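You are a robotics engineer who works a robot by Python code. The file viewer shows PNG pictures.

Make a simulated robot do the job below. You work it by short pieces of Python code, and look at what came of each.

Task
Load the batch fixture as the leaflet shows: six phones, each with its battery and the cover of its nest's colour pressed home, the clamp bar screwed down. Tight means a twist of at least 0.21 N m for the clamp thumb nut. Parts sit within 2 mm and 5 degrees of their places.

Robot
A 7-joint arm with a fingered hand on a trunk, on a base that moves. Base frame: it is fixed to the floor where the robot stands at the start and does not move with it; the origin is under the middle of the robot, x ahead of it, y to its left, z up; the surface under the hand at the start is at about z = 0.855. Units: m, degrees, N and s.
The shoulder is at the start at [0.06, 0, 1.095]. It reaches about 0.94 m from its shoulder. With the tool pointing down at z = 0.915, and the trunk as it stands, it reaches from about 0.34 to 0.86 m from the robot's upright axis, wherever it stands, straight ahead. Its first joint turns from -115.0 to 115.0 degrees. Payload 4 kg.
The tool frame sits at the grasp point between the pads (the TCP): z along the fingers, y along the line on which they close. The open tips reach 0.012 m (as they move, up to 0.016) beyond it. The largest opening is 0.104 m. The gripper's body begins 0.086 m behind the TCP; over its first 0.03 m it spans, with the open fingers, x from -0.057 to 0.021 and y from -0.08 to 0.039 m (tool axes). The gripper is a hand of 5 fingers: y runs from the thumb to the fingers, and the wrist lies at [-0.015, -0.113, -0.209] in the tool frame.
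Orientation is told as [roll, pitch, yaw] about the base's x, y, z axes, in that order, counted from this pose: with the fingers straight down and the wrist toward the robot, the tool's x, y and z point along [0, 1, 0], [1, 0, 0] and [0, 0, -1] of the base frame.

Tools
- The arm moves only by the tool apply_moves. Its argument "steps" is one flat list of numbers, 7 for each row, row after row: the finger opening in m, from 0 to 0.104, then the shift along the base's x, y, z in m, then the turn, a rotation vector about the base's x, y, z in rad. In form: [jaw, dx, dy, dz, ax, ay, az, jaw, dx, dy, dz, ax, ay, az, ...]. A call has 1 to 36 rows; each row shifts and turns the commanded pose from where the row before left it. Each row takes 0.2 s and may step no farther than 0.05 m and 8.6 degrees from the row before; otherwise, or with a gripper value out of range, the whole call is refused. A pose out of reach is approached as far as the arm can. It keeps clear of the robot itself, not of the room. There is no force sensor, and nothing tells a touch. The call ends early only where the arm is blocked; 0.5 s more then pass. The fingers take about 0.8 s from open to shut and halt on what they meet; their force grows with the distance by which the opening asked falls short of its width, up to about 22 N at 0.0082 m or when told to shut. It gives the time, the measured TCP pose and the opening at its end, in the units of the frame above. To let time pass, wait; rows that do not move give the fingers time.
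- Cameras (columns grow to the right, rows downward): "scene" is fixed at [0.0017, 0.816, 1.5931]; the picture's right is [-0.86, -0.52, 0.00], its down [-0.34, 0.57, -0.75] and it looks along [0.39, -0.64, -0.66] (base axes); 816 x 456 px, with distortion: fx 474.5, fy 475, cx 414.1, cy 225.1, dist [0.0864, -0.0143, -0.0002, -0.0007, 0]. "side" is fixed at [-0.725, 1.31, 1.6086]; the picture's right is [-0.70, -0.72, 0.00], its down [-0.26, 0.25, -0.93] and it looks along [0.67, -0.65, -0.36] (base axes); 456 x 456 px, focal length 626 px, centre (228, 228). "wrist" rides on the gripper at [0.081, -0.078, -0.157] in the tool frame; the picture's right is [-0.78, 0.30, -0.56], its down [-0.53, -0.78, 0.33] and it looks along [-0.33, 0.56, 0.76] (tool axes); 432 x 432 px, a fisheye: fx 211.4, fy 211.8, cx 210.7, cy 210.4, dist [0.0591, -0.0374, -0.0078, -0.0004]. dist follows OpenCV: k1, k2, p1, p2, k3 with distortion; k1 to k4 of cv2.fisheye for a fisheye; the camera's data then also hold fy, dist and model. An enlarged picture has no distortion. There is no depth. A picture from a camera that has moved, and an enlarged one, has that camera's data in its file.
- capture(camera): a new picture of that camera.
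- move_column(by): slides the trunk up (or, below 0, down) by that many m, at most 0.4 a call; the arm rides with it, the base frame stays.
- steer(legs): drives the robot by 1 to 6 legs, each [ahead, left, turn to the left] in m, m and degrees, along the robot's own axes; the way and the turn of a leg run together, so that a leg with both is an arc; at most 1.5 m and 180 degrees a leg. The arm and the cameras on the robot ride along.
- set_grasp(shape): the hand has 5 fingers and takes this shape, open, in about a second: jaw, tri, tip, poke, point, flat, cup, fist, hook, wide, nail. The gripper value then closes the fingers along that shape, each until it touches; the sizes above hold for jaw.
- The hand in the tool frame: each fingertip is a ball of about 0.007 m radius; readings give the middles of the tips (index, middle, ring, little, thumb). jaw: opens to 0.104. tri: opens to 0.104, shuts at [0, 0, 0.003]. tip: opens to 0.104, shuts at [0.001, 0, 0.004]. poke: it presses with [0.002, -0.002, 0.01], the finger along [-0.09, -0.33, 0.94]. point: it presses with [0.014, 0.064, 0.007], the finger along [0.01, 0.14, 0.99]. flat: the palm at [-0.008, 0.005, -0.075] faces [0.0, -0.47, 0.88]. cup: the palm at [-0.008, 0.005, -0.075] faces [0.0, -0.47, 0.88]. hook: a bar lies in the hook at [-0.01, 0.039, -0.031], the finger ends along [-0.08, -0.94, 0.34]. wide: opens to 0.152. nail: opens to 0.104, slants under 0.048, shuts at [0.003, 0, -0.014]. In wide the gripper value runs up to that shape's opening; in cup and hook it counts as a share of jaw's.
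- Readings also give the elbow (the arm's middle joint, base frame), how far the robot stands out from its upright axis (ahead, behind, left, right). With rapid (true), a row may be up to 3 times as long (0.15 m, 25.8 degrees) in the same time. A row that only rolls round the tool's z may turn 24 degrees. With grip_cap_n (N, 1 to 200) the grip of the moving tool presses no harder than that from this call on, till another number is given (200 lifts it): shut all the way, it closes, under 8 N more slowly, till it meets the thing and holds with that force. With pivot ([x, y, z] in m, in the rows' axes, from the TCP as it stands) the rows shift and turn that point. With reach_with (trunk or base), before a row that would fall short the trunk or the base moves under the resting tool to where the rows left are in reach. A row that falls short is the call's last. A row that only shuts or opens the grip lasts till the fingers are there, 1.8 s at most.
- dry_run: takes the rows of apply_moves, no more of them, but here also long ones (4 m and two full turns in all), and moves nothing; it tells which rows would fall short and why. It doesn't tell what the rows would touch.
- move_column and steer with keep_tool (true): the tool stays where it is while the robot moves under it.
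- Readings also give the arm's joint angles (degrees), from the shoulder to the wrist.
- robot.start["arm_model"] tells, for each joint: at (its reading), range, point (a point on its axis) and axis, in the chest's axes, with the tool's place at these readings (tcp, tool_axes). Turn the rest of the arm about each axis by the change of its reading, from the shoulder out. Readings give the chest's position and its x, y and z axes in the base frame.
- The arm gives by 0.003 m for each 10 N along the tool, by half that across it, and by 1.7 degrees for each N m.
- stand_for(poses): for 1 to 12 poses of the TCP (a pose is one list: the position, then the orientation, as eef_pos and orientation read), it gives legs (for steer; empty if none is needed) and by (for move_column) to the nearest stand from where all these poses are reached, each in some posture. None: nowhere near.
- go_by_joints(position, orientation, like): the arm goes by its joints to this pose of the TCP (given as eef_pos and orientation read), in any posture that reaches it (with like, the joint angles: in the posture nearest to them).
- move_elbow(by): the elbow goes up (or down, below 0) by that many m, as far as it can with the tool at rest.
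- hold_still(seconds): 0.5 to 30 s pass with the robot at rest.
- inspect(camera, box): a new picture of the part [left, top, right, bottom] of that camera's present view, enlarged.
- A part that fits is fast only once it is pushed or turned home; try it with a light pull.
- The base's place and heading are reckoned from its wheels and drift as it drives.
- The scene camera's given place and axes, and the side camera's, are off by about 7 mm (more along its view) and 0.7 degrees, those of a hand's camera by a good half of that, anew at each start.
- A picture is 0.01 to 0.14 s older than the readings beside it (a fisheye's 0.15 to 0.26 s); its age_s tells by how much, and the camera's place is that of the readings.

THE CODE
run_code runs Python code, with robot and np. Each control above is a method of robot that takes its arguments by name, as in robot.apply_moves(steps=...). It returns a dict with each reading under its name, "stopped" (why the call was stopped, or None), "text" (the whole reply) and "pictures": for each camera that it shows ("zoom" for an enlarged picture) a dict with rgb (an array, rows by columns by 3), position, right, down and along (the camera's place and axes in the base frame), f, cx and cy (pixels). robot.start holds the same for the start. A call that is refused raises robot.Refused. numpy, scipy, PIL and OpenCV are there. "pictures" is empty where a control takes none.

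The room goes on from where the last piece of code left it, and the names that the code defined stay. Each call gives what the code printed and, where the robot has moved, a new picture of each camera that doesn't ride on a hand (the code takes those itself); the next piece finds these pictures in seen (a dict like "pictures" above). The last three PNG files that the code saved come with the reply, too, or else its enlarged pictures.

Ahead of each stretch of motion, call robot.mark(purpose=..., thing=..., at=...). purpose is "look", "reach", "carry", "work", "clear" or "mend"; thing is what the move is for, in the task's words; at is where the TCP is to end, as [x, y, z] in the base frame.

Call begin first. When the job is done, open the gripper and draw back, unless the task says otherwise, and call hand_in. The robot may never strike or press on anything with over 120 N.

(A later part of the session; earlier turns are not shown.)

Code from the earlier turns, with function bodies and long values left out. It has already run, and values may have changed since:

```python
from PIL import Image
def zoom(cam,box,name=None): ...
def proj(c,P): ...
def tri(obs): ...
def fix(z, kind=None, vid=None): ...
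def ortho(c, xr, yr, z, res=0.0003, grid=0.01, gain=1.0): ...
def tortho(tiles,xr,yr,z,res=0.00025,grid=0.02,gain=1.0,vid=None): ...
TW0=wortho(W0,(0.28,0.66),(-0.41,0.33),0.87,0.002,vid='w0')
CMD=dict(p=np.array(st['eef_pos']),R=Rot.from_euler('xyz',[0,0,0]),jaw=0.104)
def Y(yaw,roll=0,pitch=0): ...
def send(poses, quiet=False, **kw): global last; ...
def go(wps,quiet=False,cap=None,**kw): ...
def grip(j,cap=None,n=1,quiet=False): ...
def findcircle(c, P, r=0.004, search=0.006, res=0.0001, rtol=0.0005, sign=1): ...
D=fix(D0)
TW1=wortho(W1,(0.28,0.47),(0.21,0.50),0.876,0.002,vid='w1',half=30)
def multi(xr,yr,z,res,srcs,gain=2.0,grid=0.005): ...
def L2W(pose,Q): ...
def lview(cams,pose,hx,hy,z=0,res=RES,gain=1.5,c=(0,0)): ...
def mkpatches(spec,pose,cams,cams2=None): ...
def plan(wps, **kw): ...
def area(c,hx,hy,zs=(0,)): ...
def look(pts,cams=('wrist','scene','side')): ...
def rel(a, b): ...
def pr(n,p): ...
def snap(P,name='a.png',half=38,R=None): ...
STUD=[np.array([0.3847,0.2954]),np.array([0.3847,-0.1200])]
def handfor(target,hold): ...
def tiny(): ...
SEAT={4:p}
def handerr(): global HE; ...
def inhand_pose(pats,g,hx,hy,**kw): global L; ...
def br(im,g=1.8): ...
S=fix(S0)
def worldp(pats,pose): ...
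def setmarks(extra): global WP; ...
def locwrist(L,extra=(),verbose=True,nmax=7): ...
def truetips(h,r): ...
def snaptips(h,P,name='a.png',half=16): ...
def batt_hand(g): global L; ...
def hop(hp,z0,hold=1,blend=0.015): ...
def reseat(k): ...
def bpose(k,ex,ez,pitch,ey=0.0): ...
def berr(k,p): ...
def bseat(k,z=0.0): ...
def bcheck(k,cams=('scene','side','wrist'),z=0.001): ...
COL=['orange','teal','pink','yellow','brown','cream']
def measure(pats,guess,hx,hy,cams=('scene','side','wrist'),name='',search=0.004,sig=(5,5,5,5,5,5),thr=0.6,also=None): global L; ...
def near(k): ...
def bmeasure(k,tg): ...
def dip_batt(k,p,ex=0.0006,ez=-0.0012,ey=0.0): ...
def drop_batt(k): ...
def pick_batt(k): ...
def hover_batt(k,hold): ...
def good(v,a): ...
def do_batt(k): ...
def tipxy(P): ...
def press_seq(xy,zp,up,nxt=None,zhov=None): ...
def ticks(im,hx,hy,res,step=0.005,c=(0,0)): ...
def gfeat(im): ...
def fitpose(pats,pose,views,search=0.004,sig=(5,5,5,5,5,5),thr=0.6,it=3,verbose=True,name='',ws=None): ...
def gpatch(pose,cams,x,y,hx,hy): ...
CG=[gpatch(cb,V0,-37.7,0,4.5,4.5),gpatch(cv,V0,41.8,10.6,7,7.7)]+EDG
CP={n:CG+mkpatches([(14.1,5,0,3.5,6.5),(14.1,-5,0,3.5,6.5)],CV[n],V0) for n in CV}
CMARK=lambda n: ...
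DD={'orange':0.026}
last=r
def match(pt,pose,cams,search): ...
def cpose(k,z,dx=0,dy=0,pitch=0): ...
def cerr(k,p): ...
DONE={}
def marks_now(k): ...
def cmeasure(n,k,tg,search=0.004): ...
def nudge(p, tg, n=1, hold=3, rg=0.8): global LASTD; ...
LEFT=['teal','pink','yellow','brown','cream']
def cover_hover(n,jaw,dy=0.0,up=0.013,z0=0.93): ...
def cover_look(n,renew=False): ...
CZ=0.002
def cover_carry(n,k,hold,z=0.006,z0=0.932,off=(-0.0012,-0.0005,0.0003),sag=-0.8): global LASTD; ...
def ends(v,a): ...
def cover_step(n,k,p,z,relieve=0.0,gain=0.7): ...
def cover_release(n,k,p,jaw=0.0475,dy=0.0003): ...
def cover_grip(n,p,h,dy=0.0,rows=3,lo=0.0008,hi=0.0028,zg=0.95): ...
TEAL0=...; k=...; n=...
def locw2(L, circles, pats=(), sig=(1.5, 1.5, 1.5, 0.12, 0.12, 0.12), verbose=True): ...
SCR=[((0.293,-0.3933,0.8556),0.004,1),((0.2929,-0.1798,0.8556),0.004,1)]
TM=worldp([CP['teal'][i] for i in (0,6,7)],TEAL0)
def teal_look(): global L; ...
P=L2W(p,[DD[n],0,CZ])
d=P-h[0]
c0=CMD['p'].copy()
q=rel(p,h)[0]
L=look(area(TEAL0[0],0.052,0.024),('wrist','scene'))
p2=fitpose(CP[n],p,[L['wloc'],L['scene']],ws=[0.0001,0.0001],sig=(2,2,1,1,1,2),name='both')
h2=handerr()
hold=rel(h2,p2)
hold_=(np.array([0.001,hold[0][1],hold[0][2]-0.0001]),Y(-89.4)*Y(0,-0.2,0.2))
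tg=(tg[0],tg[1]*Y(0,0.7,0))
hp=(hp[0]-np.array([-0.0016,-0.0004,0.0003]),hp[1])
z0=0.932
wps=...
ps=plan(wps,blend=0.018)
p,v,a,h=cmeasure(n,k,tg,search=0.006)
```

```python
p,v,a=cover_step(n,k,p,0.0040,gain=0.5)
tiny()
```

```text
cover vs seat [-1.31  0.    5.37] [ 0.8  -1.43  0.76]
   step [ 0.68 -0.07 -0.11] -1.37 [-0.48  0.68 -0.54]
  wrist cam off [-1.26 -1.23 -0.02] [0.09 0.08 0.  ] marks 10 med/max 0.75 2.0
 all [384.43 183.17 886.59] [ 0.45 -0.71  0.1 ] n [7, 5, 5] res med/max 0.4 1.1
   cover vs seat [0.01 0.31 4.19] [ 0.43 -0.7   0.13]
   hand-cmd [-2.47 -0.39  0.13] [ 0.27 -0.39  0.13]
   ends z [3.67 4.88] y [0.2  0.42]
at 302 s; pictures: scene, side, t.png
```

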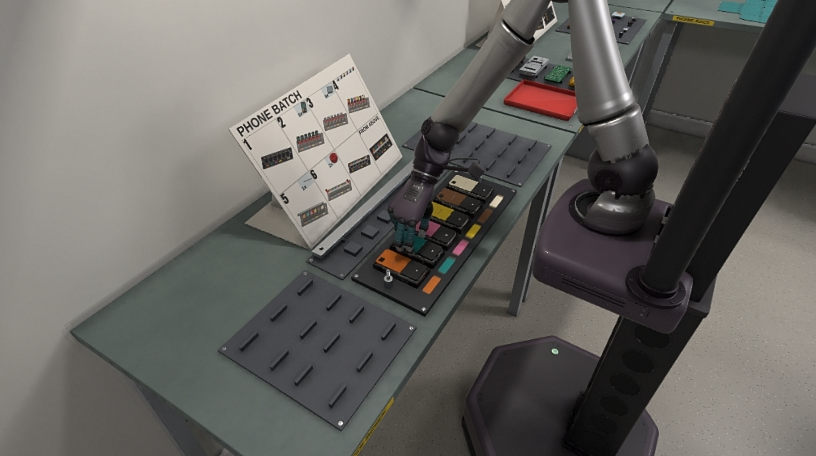

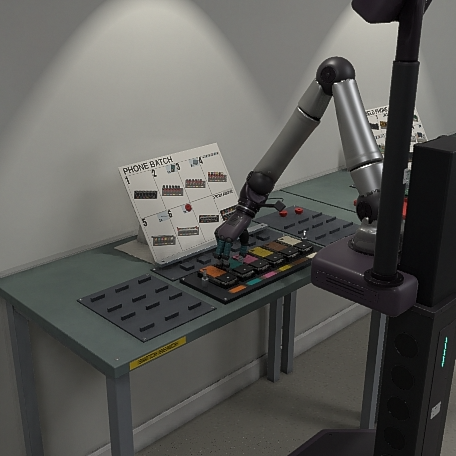

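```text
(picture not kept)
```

```python
p,v,a=cover_step(n,k,p,0.0011,gain=0.6)
snaptips(handerr(),p[0]+[0.01,0.03,0],'a.png',12)
```

```text
cover vs seat [0.01 0.31 4.19] [ 0.43 -0.7   0.13]
   step [-0.   -0.19 -0.03] -3.09 [-0.26  0.24 -0.09]
  wrist cam off [-0.25 -2.39 -1.21] [ 0.08  0.1  -0.  ] marks 10 med/max 0.55 2.1
 all [384.36 183.54 882.72] [ 0.53 -0.1  -0.71] n [7, 5, 5] res med/max 0.5 1.0
   cover vs seat [-0.06  0.68  0.32] [ 0.51 -0.09 -0.68]
   hand-cmd [-2.63  0.06 -0.54] [ 0.26 -0.25  0.25]
   ends z [0.34 0.49] y [1.25 0.1 ]
   hand-cmd [-2.63  0.06 -0.54] [ 0.26 -0.25  0.25]
at 303 s; pictures: scene, side, a.png
```

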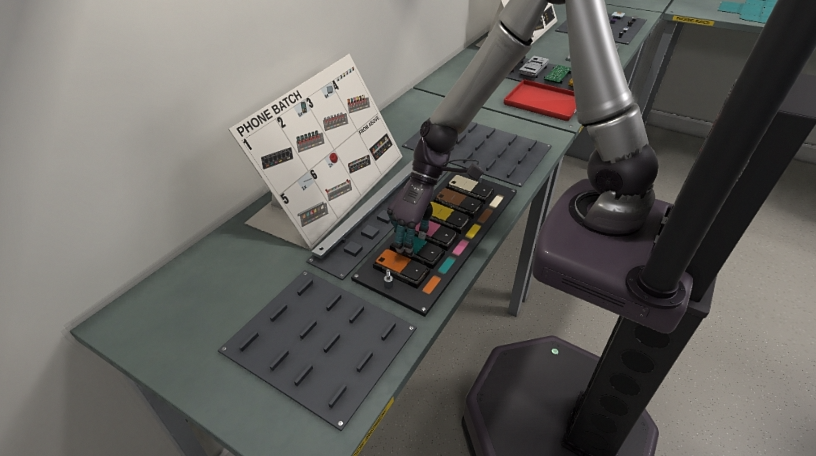

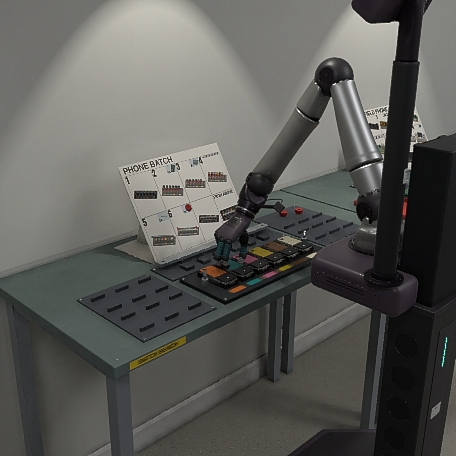

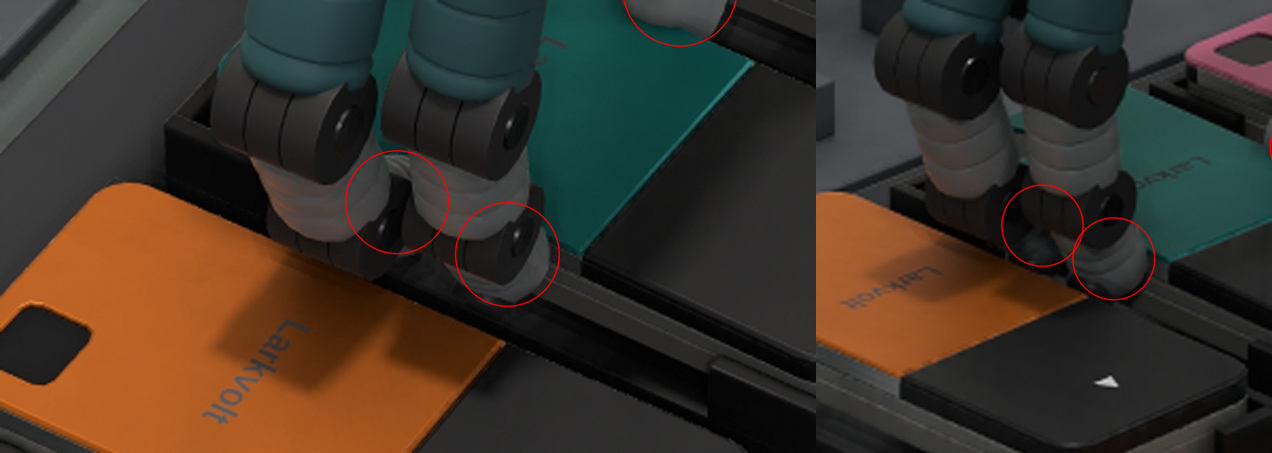

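```python
p,v,a=cover_release(n,k,p,jaw=0.047,dy=0.0005)
zz,yy=ends(v,a); print(zz,yy)
if zz.max()<1.2:
    P=DONE[0][0]; xy=tipxy(P)
    go([(CMD['p']+[0,0,0.008],None,None,0.01),([CMD['p'][0],CMD['p'][1],0.915],None,None,0.025),([xy[0],xy[1]-0.012,0.935],Y(90),None)],quiet=True,blend=0.012)
    robot.mark(purpose="reach",thing="orange cover",at=[xy[0],xy[1],0.893])
    last=robot.set_grasp(shape='poke'); CMD['jaw']=0.0; print(last['fingertips'],last['eef_pos'])
    marks_now(-1); BEF={}
    for j in range(6):
        BEF[j]=measure(CP[COL[j]],DONE[j],0.052,0.024,name=COL[j],sig=(2,2,2,0.6,0.6,2)); cerr(j,BEF[j])
    snap([0.385,0.09,0.88],'a.png',62)
```

```text
wrist cam off [ 0.14 -2.03 -0.02] [0.06 0.04 0.05] marks 10 med/max 0.8 3.1
 all [384.82 183.92 882.25] [ 0.89  0.16 -0.3 ] n [7, 5, 5] res med/max 0.4 0.8
   cover vs seat [ 0.41  1.05 -0.16] [ 0.87  0.17 -0.27]
   hand-cmd [-1.74  0.27 -0.38] [ 0.26 -0.23  0.22]
[ 0.16191713 -0.14211303] [1.28383963 0.82571182]
[[0.0015, 0.0026, 0.004], [-0.009, -0.0034, -0.045], [-0.0257, -0.0068, -0.0508], [-0.0404, -0.009, -0.0573], [0.0122, -0.0008, -0.0367]] [0.3856, 0.2362, 0.933]
  wrist cam off [-0.32 -1.04  0.3 ] [0.13 0.1  0.02] marks 15 med/max 0.8 3.7
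orange all [384.85 247.87 882.61] [ 0.87 -0.28  0.88] n [4, 6, 3] res med/max 0.4 2.3
   cover vs seat [-0.04  0.96  0.2 ] [ 0.86 -0.27  0.84]
  wrist cam off [-0.34 -1.01  0.36] [0.12 0.1  0.02] marks 15 med/max 0.6 3.6
teal all [384.84 183.85 882.39] [ 0.82 -0.01 -0.47] n [8, 7, 6] res med/max 0.8 3.5
   cover vs seat [ 0.43  0.99 -0.01] [ 0.8   0.01 -0.44]
  wrist cam off [-0.36 -0.96  0.34] [0.11 0.1  0.01] marks 15 med/max 0.6 3.7
pink all [384.84 119.97 882.56] [ 0.01 -0.08  0.52] n [8, 7, 8] res med/max 0.4 2.0
   cover vs seat [-0.21  0.92  0.24] [-0.01 -0.08  0.35]
  wrist cam off [-0.   -0.88  0.43] [0.08 0.19 0.03] marks 15 med/max 0.7 4.0
yellow all [384.73  56.4  882.48] [0.4  0.13 0.31] n [8, 6, 6] res med/max 0.7 2.8
   cover vs seat [-0.1   0.27  0.05] [0.38 0.16 0.32]
  wrist cam off [-0.1  -0.89  0.41] [0.09 0.17 0.03] marks 15 med/max 0.6 3.9
brown all [383.91  -7.6  882.33] [ 0.16 -0.12  0.2 ] n [0, 8, 8] res med/max 0.3 2.9
   cover vs seat [-0.56  0.42 -0.03] [ 0.15 -0.07  0.2 ]
Traceback (most recent call last):
  File "code137", line 10, in <module>
    BEF[j]=measure(CP[COL[j]],DONE[j],0.052,0.024,name=COL[j],sig=(2,2,2,0.6,0.6,2)); cerr(j,BEF[j])
           ~~~~~~~^^^^^^^^^^^^^^^^^^^^^^^^^^^^^^^^^^^^^^^^^^^^^^^^^^^^^^^^^^^^^^^^^^
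  File "code75", line 8, in measure
    if 'wrist' in L: L['wloc']=locwrist(L); V.append(L['wloc']); ws.append(0.0001)
                               ~~~~~~~~^^^
  File "code67", line 18, in locwrist
    p=max(rest,key=lambda p:np.linalg.norm(cen-proj(Wf,p['c']),axis=1).min()/(0.1+np.linalg.norm(p['c']-o))**1.5)
  File "code67", line 18, in <lambda>
    p=max(rest,key=lambda p:np.linalg.norm(cen-proj(Wf,p['c']),axis=1).min()/(0.1+np.linalg.norm(p['c']-o))**1.5)
                                           ~~~^~~~~~~~~~~~~~~~
ValueError: operands could not be broadcast together with shapes (0,) (2,)
at 308 s; pictures: scene, side, 2088_zoom.png, 2089_zoom.png, 2090_zoom.png
```

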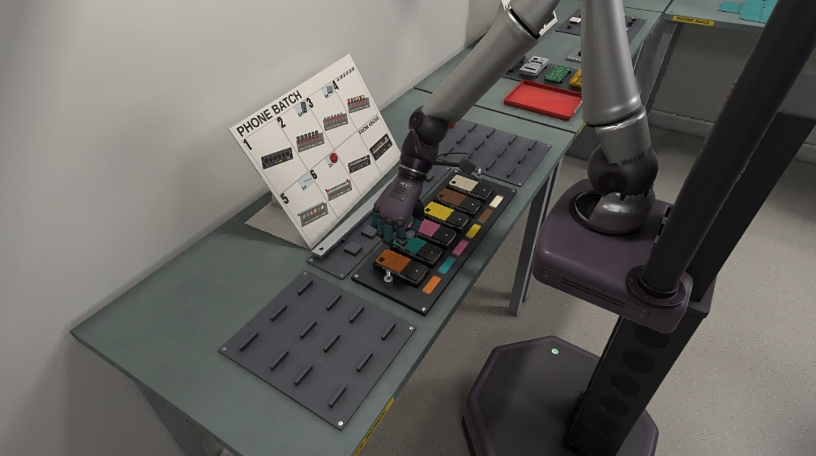

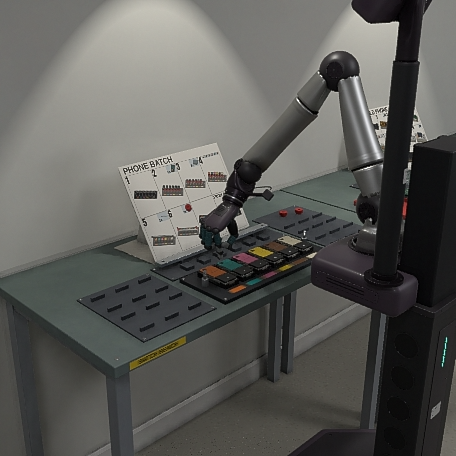

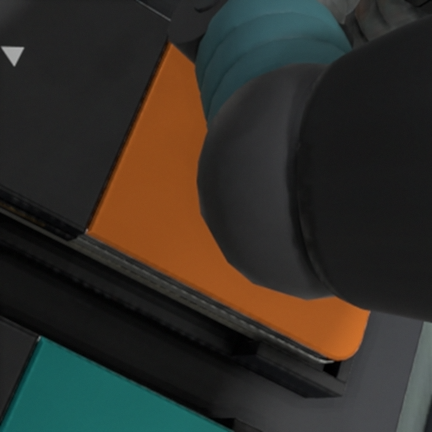

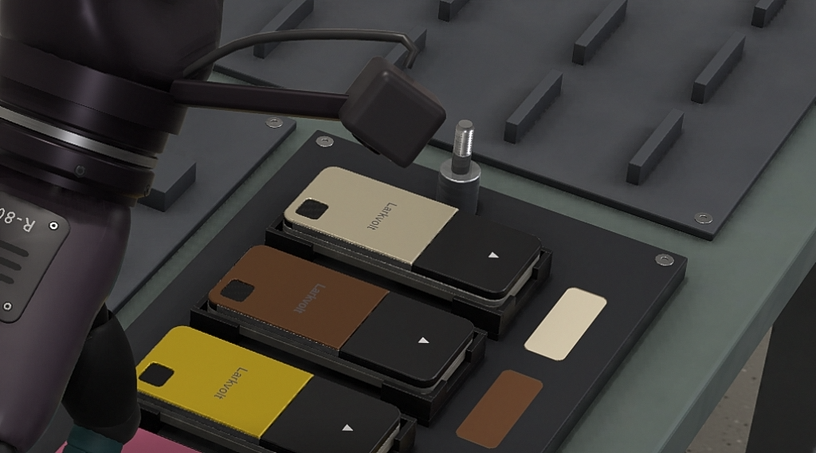

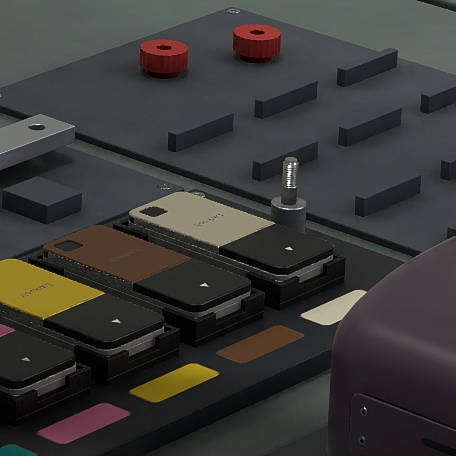

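```python
def covfix(j,name=''):
    Lx=look(area(DONE[j][0],0.052,0.024),('scene','side'))
    q=fitpose(CP[COL[j]],DONE[j],[Lx['scene'],Lx['side']],name=COL[j]+name,ws=[0.0001,0.0003],sig=(2,2,2,0.6,0.6,2)); cerr(j,q); return q,Lx
BF={j:covfix(j) for j in range(6)}
z1=zoom('scene',[300,60,400,116+0]); z2=zoom('scene',[330,84,390,118])
Image.fromarray(np.vstack([z1['rgb'],z2['rgb']])).save('b.png')
snap([0.385,0.2468,0.88],'a.png',20)
```

```text
orange [384.57 248.25 883.06] [ 1.09 -0.28  0.89] n [6, 3] res med/max 0.4 1.5
   cover vs seat [-0.32  1.34  0.65] [ 1.08 -0.27  0.85]
teal [384.86 183.76 882.31] [ 0.79 -0.01 -0.45] n [7, 6] res med/max 0.5 1.2
   cover vs seat [ 0.44  0.9  -0.09] [ 0.77  0.   -0.42]
pink [384.91 119.87 882.48] [-0.09 -0.09  0.48] n [7, 8] res med/max 0.4 1.3
   cover vs seat [-0.15  0.82  0.16] [-0.12 -0.09  0.31]
yellow [384.87  56.38 882.4 ] [ 0.59 -0.04  0.48] n [6, 6] res med/max 0.3 1.4
   cover vs seat [ 0.04  0.25 -0.03] [ 0.57 -0.01  0.5 ]
brown [383.91  -7.6  882.34] [ 0.17 -0.12  0.2 ] n [8, 8] res med/max 0.3 2.9
   cover vs seat [-0.56  0.42 -0.02] [ 0.15 -0.07  0.2 ]
cream [384.16 -72.96 882.47] [-0.17 -0.07  0.32] n [8, 7] res med/max 0.5 3.9
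   cover vs seat [-0.31 -0.23  0.09] [-0.19 -0.04  0.39]
at 308 s; pictures: b.png, a.png
```

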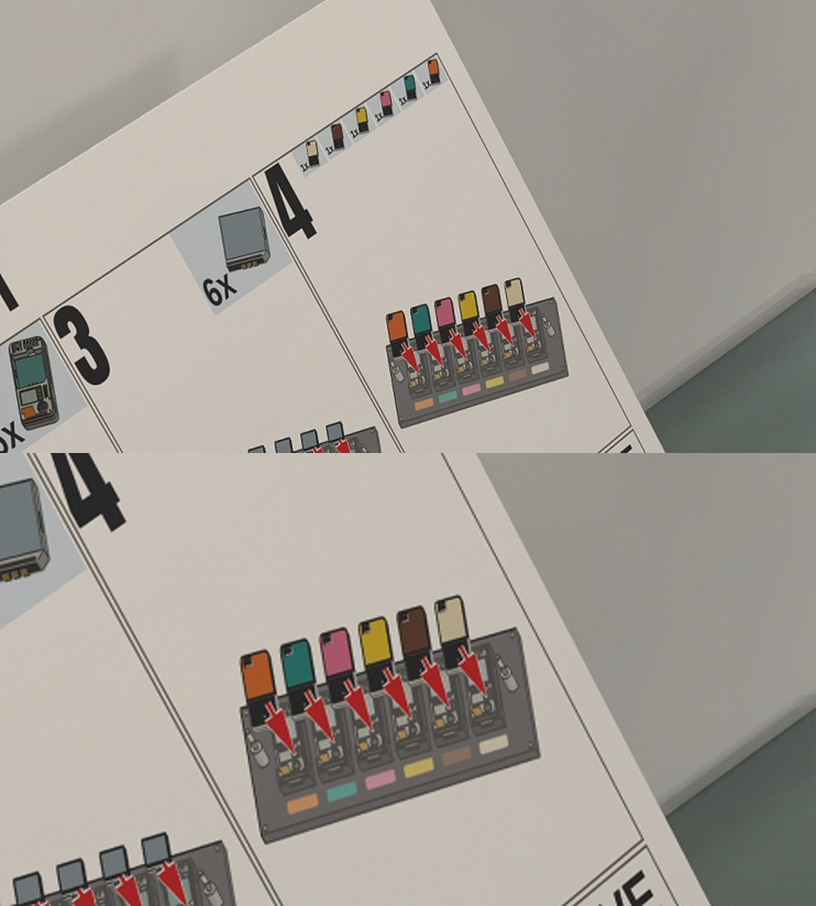

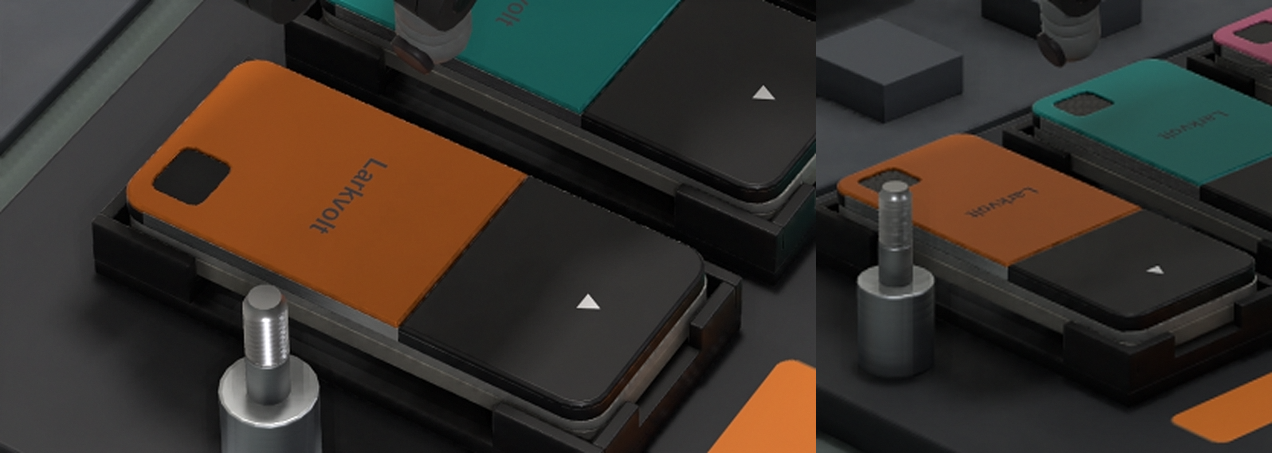

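```python
def presspt(j,depth):
    xy=tipxy(BEF[j][0] if j in BEF else BF[j][0][0]); return np.array([xy[0],xy[1],0.8825+0.0104-depth])
robot.mark(purpose="work",thing="press the orange cover home",at=presspt(0,0.007).tolist())
c=presspt(0,0.007)
ps=plan([([c[0],c[1],0.91],Y(90),None),([c[0],c[1],0.896],None,None,0.012),(c,None,None,0.005)],blend=0.01)
send(ps+[ps[-1]]*2,quiet=True,grip_cap_n=200)
print(CMD['p'],last['eef_pos'],last['fingertips'][0],last['stopped'])
marks_now(0)
q=measure(CP['orange'],BEF[0],0.052,0.024,sig=(2,2,2,0.6,0.6,2)); cerr(0,q); h=handerr()
snap([0.385,0.2468,0.88],'a.png',20)
```

```text
[0.38804742 0.24887126 0.8859    ] [0.3879, 0.2513, 0.8927] [0.0028, -0.0026, 0.0021] None
  wrist cam off [ 0.41 -1.02  0.58] [0.06 0.08 0.05] marks 10 med/max 0.75 4.1
 all [384.65 247.35 882.63] [ 0.57 -0.18  0.85] n [5, 4, 4] res med/max 0.5 1.6
   cover vs seat [-0.24  0.44  0.22] [ 0.56 -0.17  0.82]
   hand-cmd [-0.4   1.98  6.88] [ 0.33 -0.55  0.05]
at 310 s; pictures: scene, side, a.png
```

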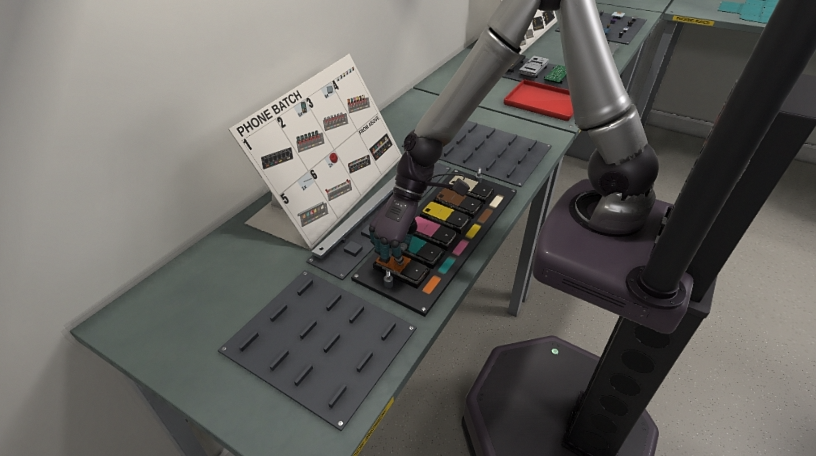

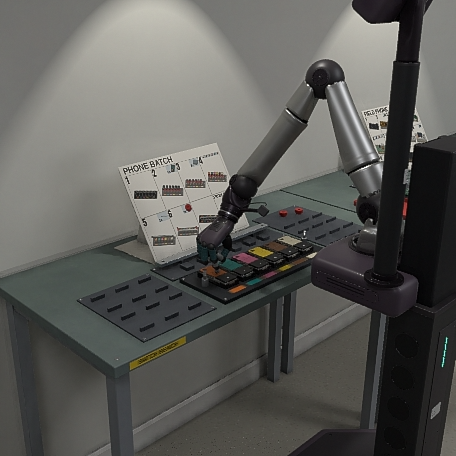

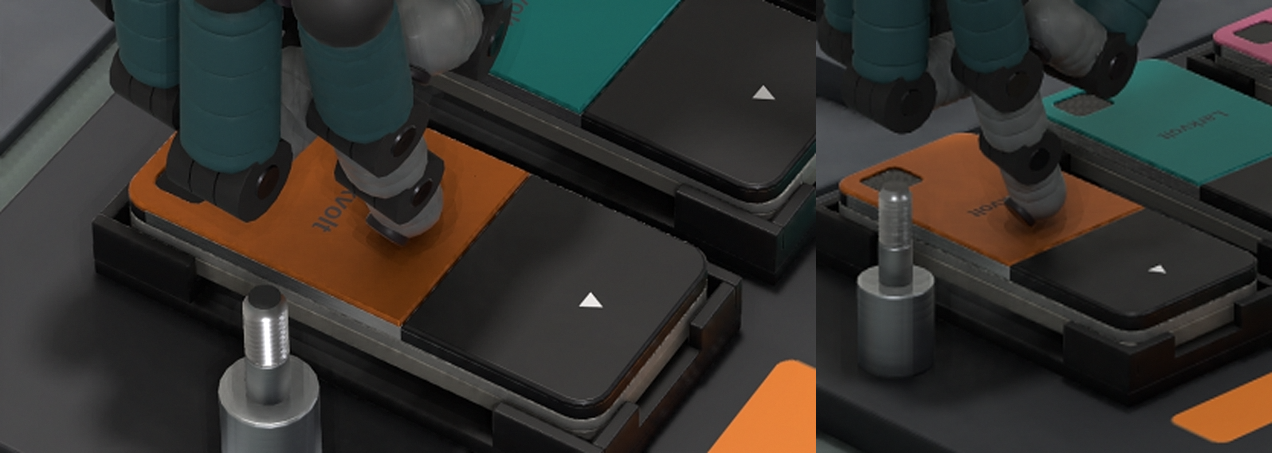

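```python
def over(j,z=0.904,hold=3):
    c=presspt(j,0.007)
    robot.mark(purpose="work",thing="press the "+COL[j]+" cover home",at=c.tolist())
    ps=plan([([CMD['p'][0],CMD['p'][1],0.897],None,None,0.009),([CMD['p'][0],CMD['p'][1],0.91],None,None,0.02),([c[0],c[1],0.91],None,None),([c[0],c[1],z],None,None,0.012)],blend=0.012)
    return send(ps+[ps[-1]]*hold,quiet=True)
over(1)
marks_now(0)
q=measure(CP['orange'],BEF[0],0.052,0.024,sig=(2,2,2,0.6,0.6,2)); cerr(0,q); AFT={0:q}
q2,Lx=covfix(0,' fixed')
a_=lview(BF[0][1]['scene'],cpose(0,0),0.06,0.034,res=0.00015); b_=lview(Lx['scene'],cpose(0,0),0.06,0.034,res=0.00015)
Image.fromarray(np.hstack([a_,b_])).save('b.png')
snap([0.385,0.2468,0.88],'a.png',20)
```

```text
wrist cam off [ 1.16 -1.91  0.21] [ 0.18  0.11 -0.  ] marks 15 med/max 0.6 1.2
 all [384.76 246.94 882.64] [ 0.04 -0.    0.37] n [7, 7, 4] res med/max 0.6 3.7
   cover vs seat [-0.13  0.03  0.23] [0.03 0.01 0.33]
orange fixed [384.65 247.07 882.76] [ 0.21 -0.18  0.51] n [8, 4] res med/max 0.5 3.5
   cover vs seat [-0.24  0.15  0.35] [ 0.2  -0.17  0.47]
at 312 s; pictures: scene, side, b.png, a.png
```

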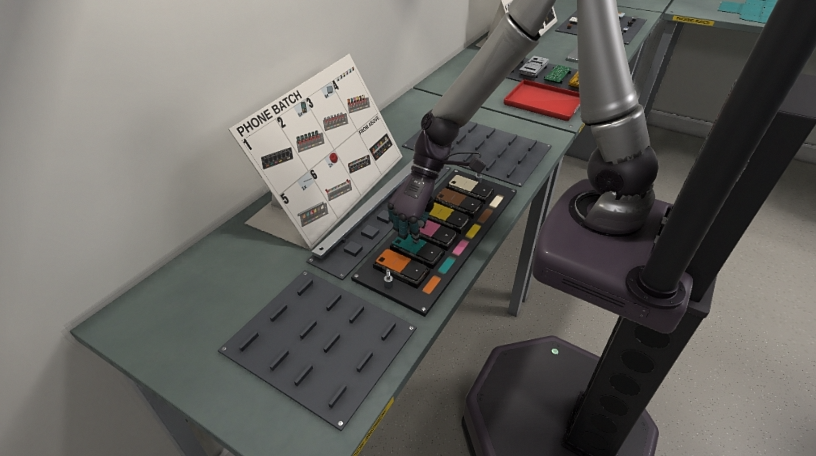

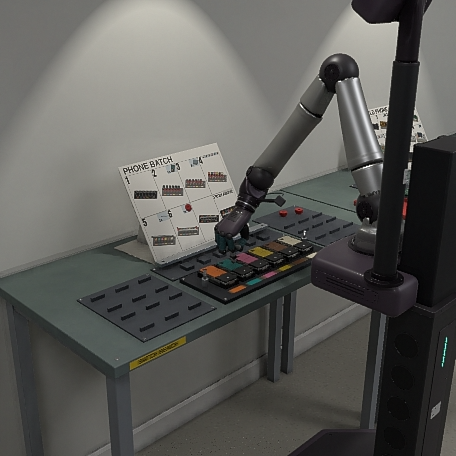

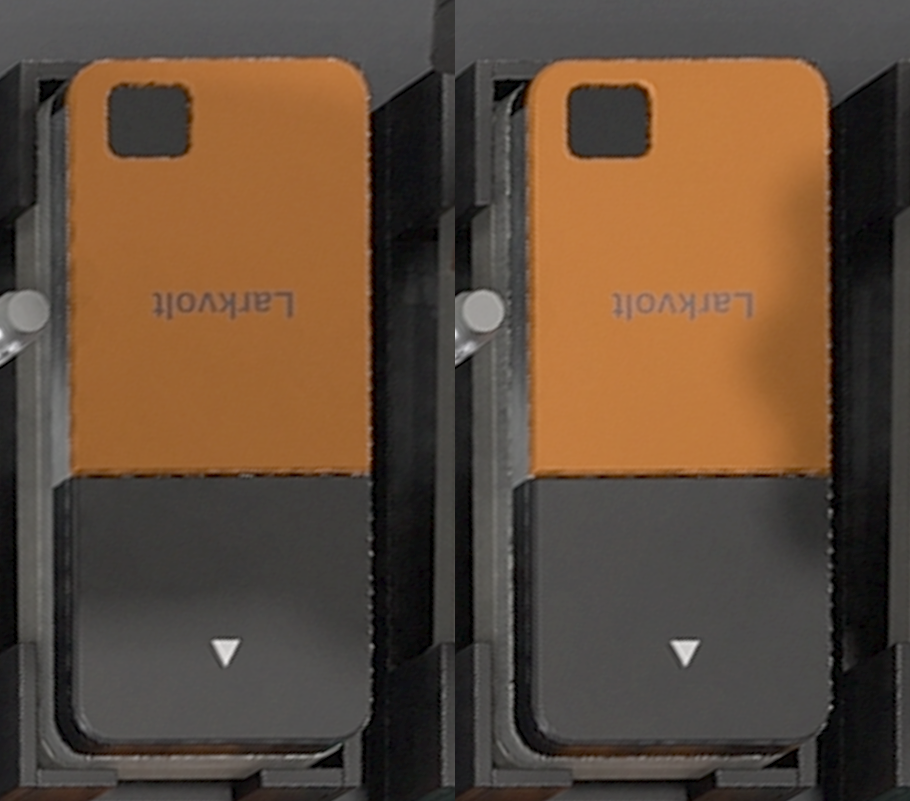

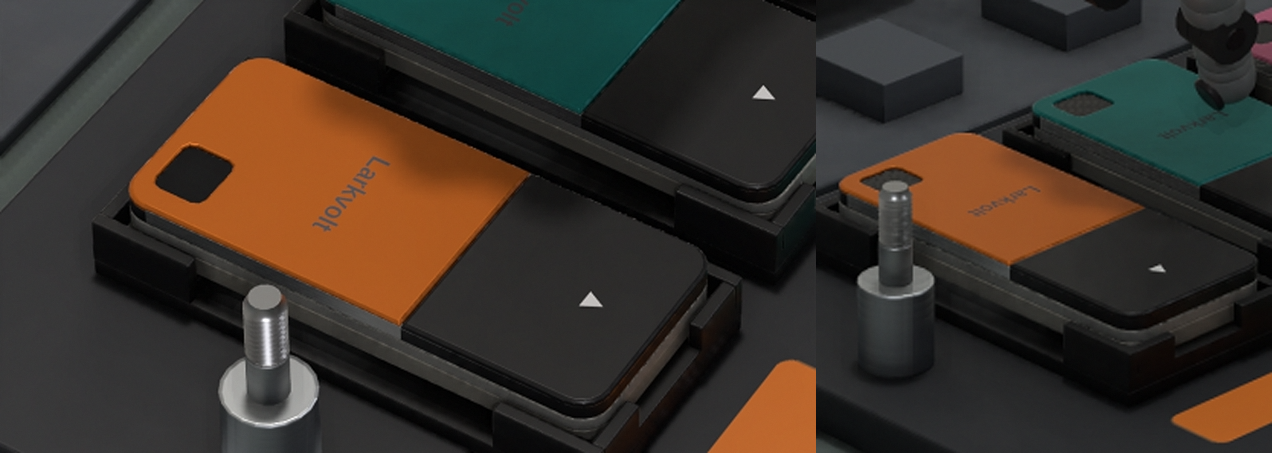

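```python
def corners(cams,j,gain=2.4):
    o=[lview(cams,cpose(j,0),0.009,0.009,res=0.00005,gain=gain,c=c) for c in ((0.044,0.024),(0.0,0.026),(-0.047,0.024),(-0.047,-0.016))]
    return np.hstack(o)
Image.fromarray(np.vstack([corners(BF[0][1]['scene'],0),corners(Lx['scene'],0)])).save('a.png')
```

```text
at 312 s; pictures: a.png
```

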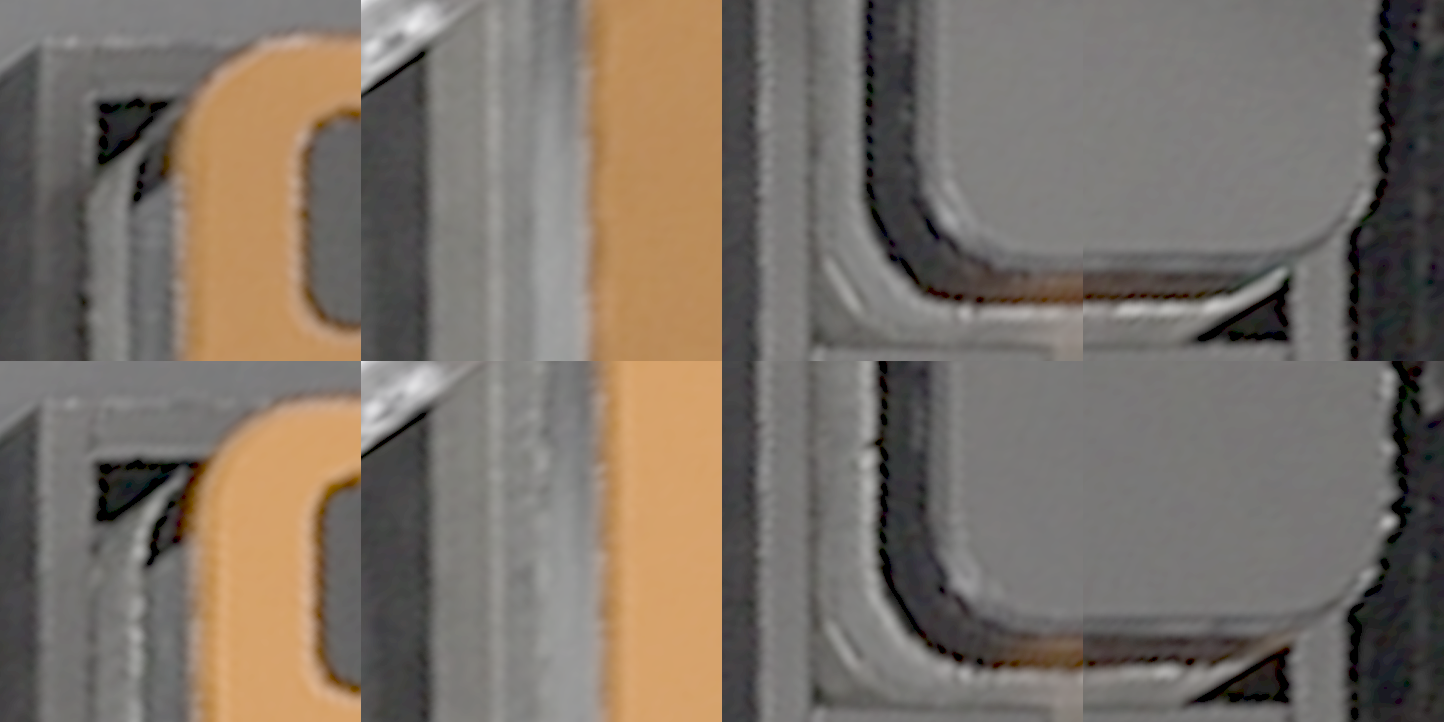

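```python
im1=multi((0.525,0.62),(0.25,0.335),0.874,0.00022,[S,D,(TW0,'w0'),(TW1,'w1')],gain=1.5,grid=0.01)
im2=multi((0.525,0.62),(-0.16,-0.075),0.874,0.00022,[S,D,(TW0,'w0'),(TW1,'w1')],gain=1.5,grid=0.01)
Image.fromarray(np.vstack([im1,im2[:,:im1.shape[1]]])).save('a.png')
Image.fromarray(np.vstack([ortho(S,(0.5,0.66),(-0.17,0.34),0.874,0.00035,0.02,1.5),tortho(TW0,(0.5,0.66),(-0.17,0.34),0.874,0.00035,0.02,1.5,'w0')])).save('b.png')
```

```text
at 312 s; pictures: a.png, b.png
```

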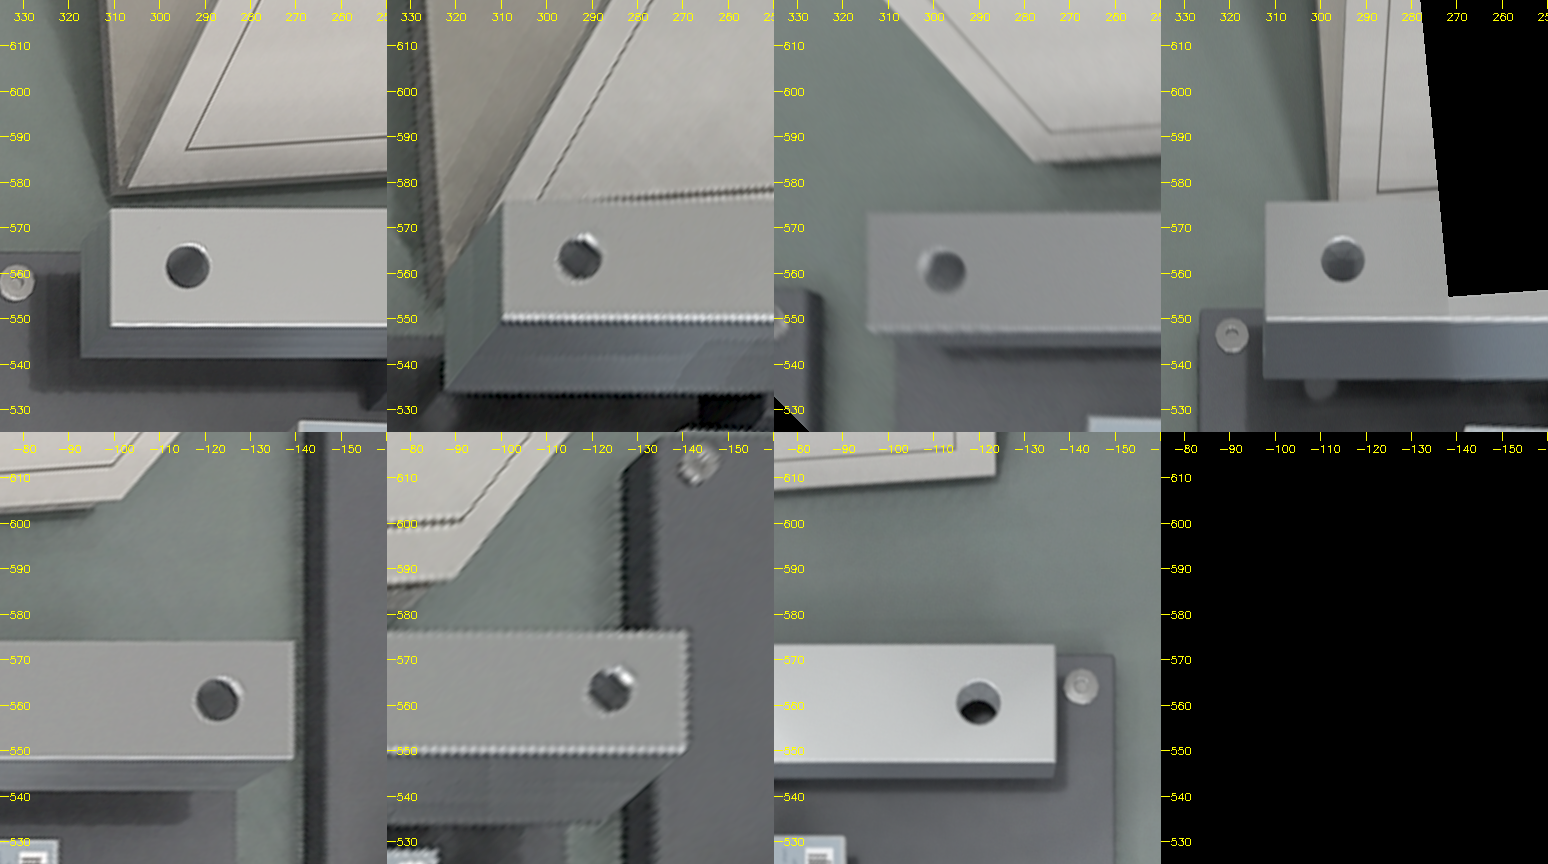

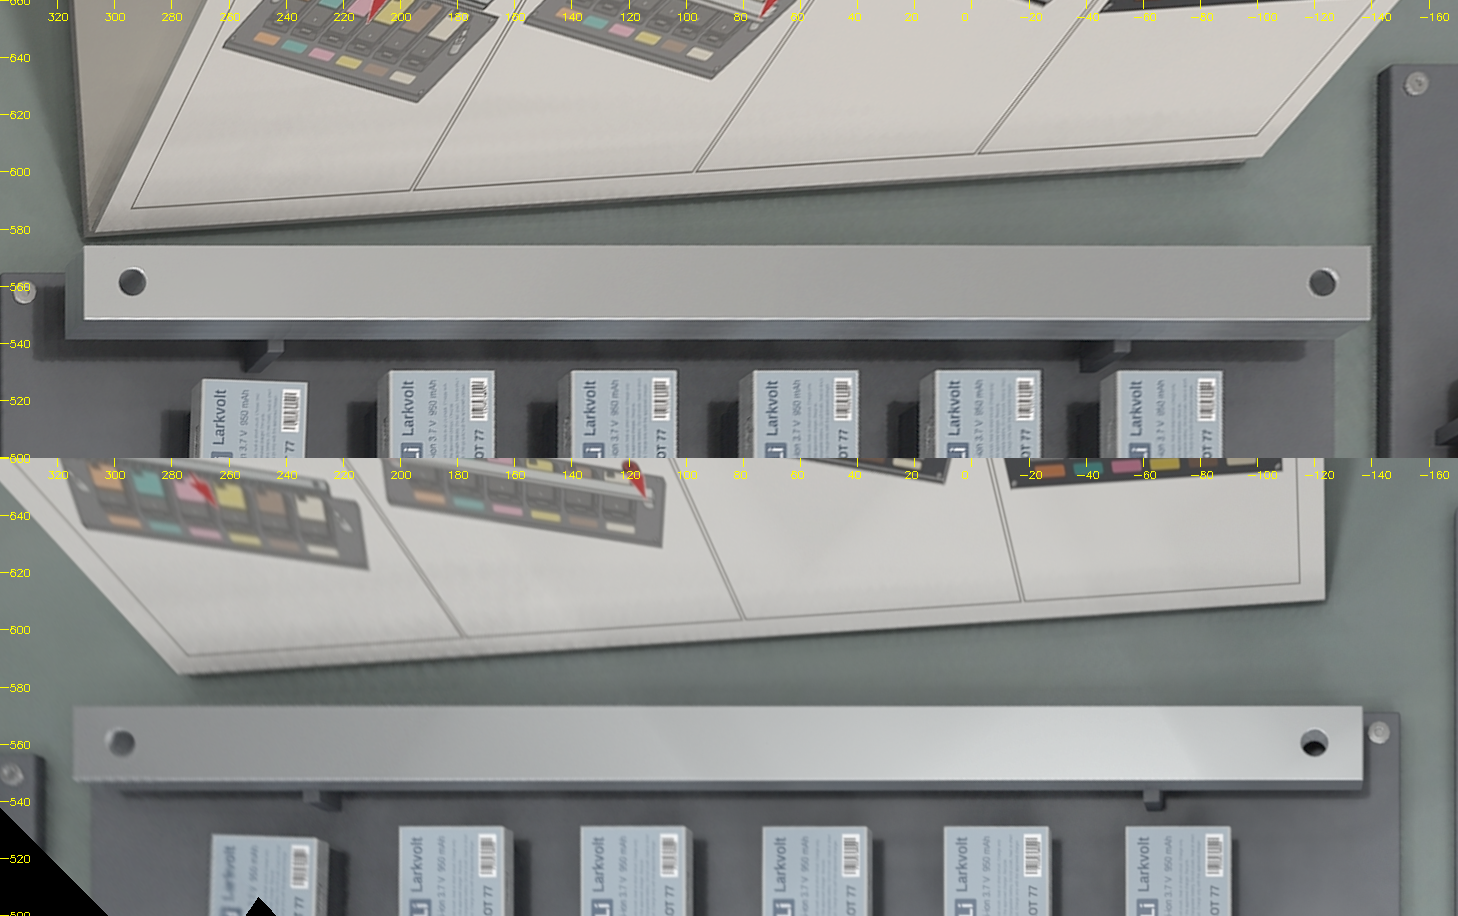

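```python
def best_tile(tiles,P,vid):
    o=[]
    for t in tiles:
        c=fix(t,None,vid); uv=proj(c,np.array(P)); h,w=t['rgb'].shape[:2]
        if (np.array(P)-c['position'])@c['along']>0: o.append((min(uv[0],w-uv[0],uv[1],h-uv[1]),c))
    m,c=max(o,key=lambda x:x[0]); return c if m>15 else None
def tric(cams,P,r,sign,search=0.004,rtol=0.0006):
    obs=[]
    for c in cams:
        if c is None: continue
        q,rr,s=findcircle(c,np.array(P),r,search,sign=sign,rtol=rtol); print('   ',(q*1e3).round(2),round(rr*1e3,2),round(s,2)); obs.append((c,proj(c,q)))
    Q,e=tri(obs); print('=>',(Q*1e3).round(2),[np.abs(x).max() for x in e]); return Q
HB=[]
for P in ((0.5605,0.2955,0.876),(0.5605,-0.120,0.876)):
    HB.append(tric([S,D,best_tile(TW0,P,'w0'),best_tile(TW1,P,'w1')],P,0.0048,-1))
print(np.linalg.norm(HB[0]-HB[1]),STUD)
# leaflet corners: from S (scene) and w0
def pick(c,P): return (c,proj(c,np.array(P)))
for a_,b_ in (((0.579,0.307,0.874),(0.5845,0.278,0.874)),((0.6055,-0.102,0.874),(0.6105,-0.1235,0.874))):
    print(tri([pick(S,a_),pick(best_tile(TW0,b_,'w0'),b_)]))
c1=fix(seen['scene'],'scene'); c2=fix(seen['side'],'side')
print(tri([(c1,np.array([230,126.])),(c2,np.array([119,167.]))])); print(tri([(c1,np.array([350,54.])),(c2,np.array([217,142.5]))]))
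tiny()
```

```text
[559.81 295.26 876.  ] 4.67 0.96
    [559.49 295.51 876.  ] 4.48 0.7
    [559.29 295.52 876.  ] 4.35 0.45
    [559.67 295.37 876.  ] 4.57 0.73
=> [559.45 295.46 876.12] [np.float64(0.5), np.float64(0.2), np.float64(0.2), np.float64(0.4)]
Traceback (most recent call last):
  File "code143", line 15, in <module>
    HB.append(tric([S,D,best_tile(TW0,P,'w0'),best_tile(TW1,P,'w1')],P,0.0048,-1))
                                              ~~~~~~~~~^^^^^^^^^^^^
  File "code143", line 6, in best_tile
    m,c=max(o,key=lambda x:x[0]); return c if m>15 else None
        ~~~^^^^^^^^^^^^^^^^^^^^^
ValueError: max() iterable argument is empty
at 312 s; pictures: none, as the robot has not moved
```

```python
P=(0.5605,-0.120,0.876); HB=HB[:1]
HB.append(tric([S,D,best_tile(TW0,P,'w0')],P,0.0047,-1))
print(np.linalg.norm(HB[0]-HB[1]),STUD)
def pick(c,P): return (c,proj(c,np.array(P)))
LF=[]
for a_,b_ in (((0.579,0.307,0.874),(0.5845,0.278,0.874)),((0.6055,-0.102,0.874),(0.6105,-0.1235,0.874))):
    o=tri([pick(S,a_),pick(best_tile(TW0,b_,'w0'),b_)]); print(o); LF.append(o[0])
c1=fix(seen['scene'],'scene'); c2=fix(seen['side'],'side')
for u1,u2 in (((230,126.),(119,167.)),((350,54.),(217,142.5))):
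    o=tri([(c1,np.array(u1)),(c2,np.array(u2))]); print(o); LF.append(o[0])
tiny()
```

```text
[ 559.49 -120.07  876.  ] 4.51 0.79
    [ 559.44 -119.68  876.  ] 4.41 0.58
    [ 559.67 -119.87  876.  ] 4.65 0.78
=> [ 559.57 -119.91  875.99] [np.float64(0.3), np.float64(0.2), np.float64(0.3)]
0.4153747316436368 [array([0.3847, 0.2954]), array([ 0.3847, -0.12  ])]
(array([0.59290238, 0.29448593, 0.8560883 ]), [array([0.4, 0.3]), array([ 0.1, -0.2])])
(array([ 0.61970934, -0.12396015,  0.85656665]), [array([0.3, 0.2]), array([ 0.1, -0.3])])
(array([0.77100078, 0.28288666, 1.10692599]), [array([-2.2, -2. ]), array([-0.7,  0. ])])
(array([ 0.78424493, -0.13167994,  1.11080578]), [array([-1.1, -2.2]), array([ 0.2, -0.1])])
at 312 s; pictures: t.png
```

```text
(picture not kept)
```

```python
def press(j,first=False):
    c=presspt(j,0.007)
    robot.mark(purpose="work",thing="press the "+COL[j]+" cover home",at=c.tolist())
    w=[] if first else [([CMD['p'][0],CMD['p'][1],0.897],None,None,0.009),([CMD['p'][0],CMD['p'][1],0.91],None,None,0.02),([c[0],c[1],0.91],None,None)]
    ps=plan(w+[([c[0],c[1],0.896],None,None,0.012),(c,None,None,0.005)],blend=0.012)
    r=send(ps+[ps[-1]]*2,quiet=True); print(COL[j],'give',((np.array(r['eef_pos'])-c)*1e3).round(1),r['stopped'])
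AL={0:Lx}
for j in range(1,6):
    press(j,j==1)
    if last['stopped']: break
    if j>1:
        print('  before:'); cerr(j-1,BF[j-1][0]); AFT[j-1],AL[j-1]=covfix(j-1,' after')
tiny()
```

```text
teal give [-1.5  2.9  6.1] None
pink give [-1.4  1.5  5.8] None
  before:
   cover vs seat [ 0.44  0.9  -0.09] [ 0.77  0.   -0.42]
teal after [384.44 183.39 882.65] [ 1.07 -0.09 -0.27] n [8, 5] res med/max 0.5 1.0
   cover vs seat [0.02 0.53 0.24] [ 1.05 -0.08 -0.24]
yellow give [-2.   1.8  5.5] None
  before:
   cover vs seat [-0.15  0.82  0.16] [-0.12 -0.09  0.31]
pink after [384.6  119.43 882.67] [-0.11 -0.04  0.59] n [8, 6] res med/max 0.5 3.6
   cover vs seat [-0.46  0.38  0.35] [-0.14 -0.04  0.42]
brown give [-1.8  1.6  7.1] None
  before:
   cover vs seat [ 0.04  0.25 -0.03] [ 0.57 -0.01  0.5 ]
yellow after [384.66  56.13 882.63] [ 0.63 -0.03  0.55] n [6, 6] res med/max 0.3 2.2
   cover vs seat [-0.17 -0.    0.2 ] [0.61 0.   0.57]
cream give [-0.3  2.3  6.5] None
  before:
   cover vs seat [-0.56  0.42 -0.02] [ 0.15 -0.07  0.2 ]
brown after [384.25  -8.04 882.6 ] [ 0.25 -0.12  0.2 ] n [8, 8] res med/max 0.3 3.4
   cover vs seat [-0.23 -0.02  0.24] [ 0.23 -0.07  0.19]
at 323 s; pictures: scene, side, t.png
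```

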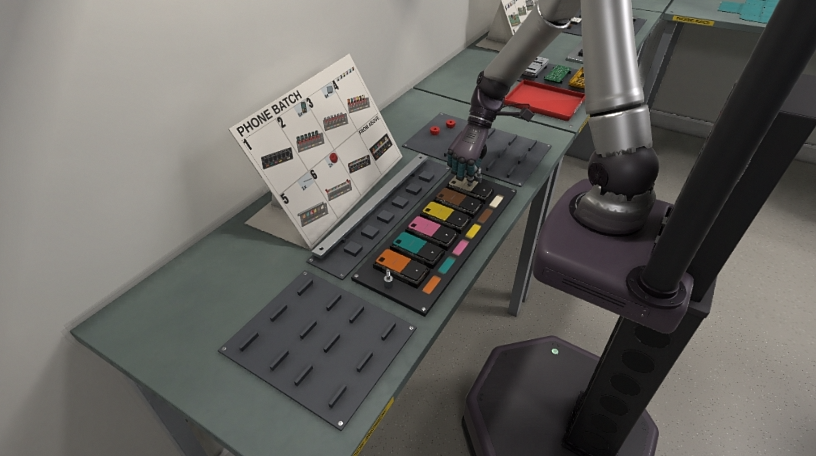

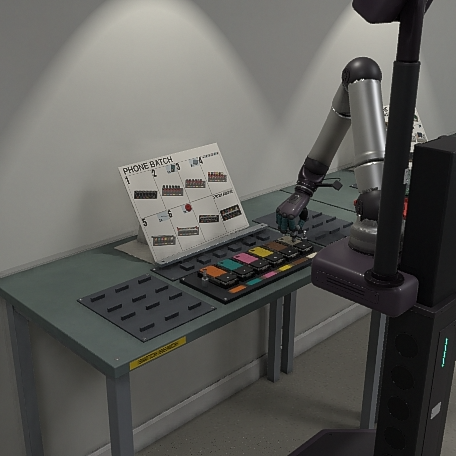

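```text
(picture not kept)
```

```python
def dry(poses):
    rows=[];p,R=CMD['p'],CMD['R']
    for q,Q in poses:
        q=np.array(q,float); rows+= [0.04]+list(map(float,q-p))+list(map(float,(Q*R.inv()).as_rotvec())); p,R=q,Q
    r=robot.dry_run(steps=rows); print(r['text']); return r
c=CMD['p']
dry([([c[0],c[1],0.94],Y(90)),([0.55,0.0875,0.94],Y(0)),([0.5595,0.0875,0.877],Y(0)),([0.5595,0.0875,0.94],Y(0)),([0.385,0.0875,0.94],Y(0)),([0.385,0.0875,0.893],Y(0))])
print(last['text'])
print(robot.start['arm_model'])
```

```text
every row is in reach
fingertips at the last pose, as now bent (base frame): [[0.383, 0.091, 0.89], [0.38, 0.08, 0.94], [0.377, 0.064, 0.948], [0.375, 0.052, 0.954], [0.381, 0.094, 0.934]]
t: 322.9
eef_pos: [0.3871, -0.0697, 0.8924]
orientation: [-0.2, -0.4, 90.1]
gripper_width: 0.0001
shape: poke
fingertips: [[0.0025, -0.0014, 0.0028], [-0.0098, -0.0036, -0.0477], [-0.0252, -0.0074, -0.0552], [-0.0374, -0.0092, -0.0612], [0.0056, -0.0031, -0.0412]]
joint angles: [35.0, 33.0, 7.7, 112.6, 33.9, 58.6, -142.2]
elbow: [0.2163, -0.105, 1.3874]
joints allow a turn about the tool's z of: [100.0, -140.0]
trunk travel left (down, up): [-0.675, 0.315]
robot x, y, heading: [-0.0018, -0.0026, -0.0]
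stands out: [0.457, 0.276, 0.276, 0.276]
chest position: [0.0001, 0.0009, 1.0967]
chest axes: [[1.0, 0.0002, -0.0003], [-0.0002, 1.0, -0.0005], [0.0003, 0.0005, 1.0]]
{'at': [20.33, 2.08, -15.98, 102.27, 29.23, 48.23, -50.52], 'range': [[-112.0, 112.0], [-18.0, 155.0], [-147.0, 147.0], [2.0, 152.0], [-164.0, 164.0], [-115.0, 115.0], [-172.0, 172.0]], 'point': [[0.0593, -0.0002, -0.0998], [0.0592, -0.0002, 0.0002], [0.0627, -0.0015, 0.1051], [0.0709, -0.0047, 0.3499], [0.1582, -0.0691, 0.3224], [0.3438, -0.2062, 0.2638], [0.386, -0.2062, 0.2079]], 'axis': [[0.0007, 0.0002, -1.0], [0.3474, 0.9377, 0.0004], [0.0334, -0.0128, 0.9994], [0.592, 0.8059, -0.0094], [0.7798, -0.5757, -0.2461], [0.6161, 0.6357, 0.465], [0.6024, 0.0, -0.7982]], 'slides': [False, False, False, False, False, False, False], 'tcp': [0.4574, -0.1911, 0.0547], 'tool_axes': [[0.0, 1.0, 0.0001], [1.0, 0.0, 0.0008], [0.0008, 0.0001, -1.0]]}
at 323 s; pictures: scene, side
```

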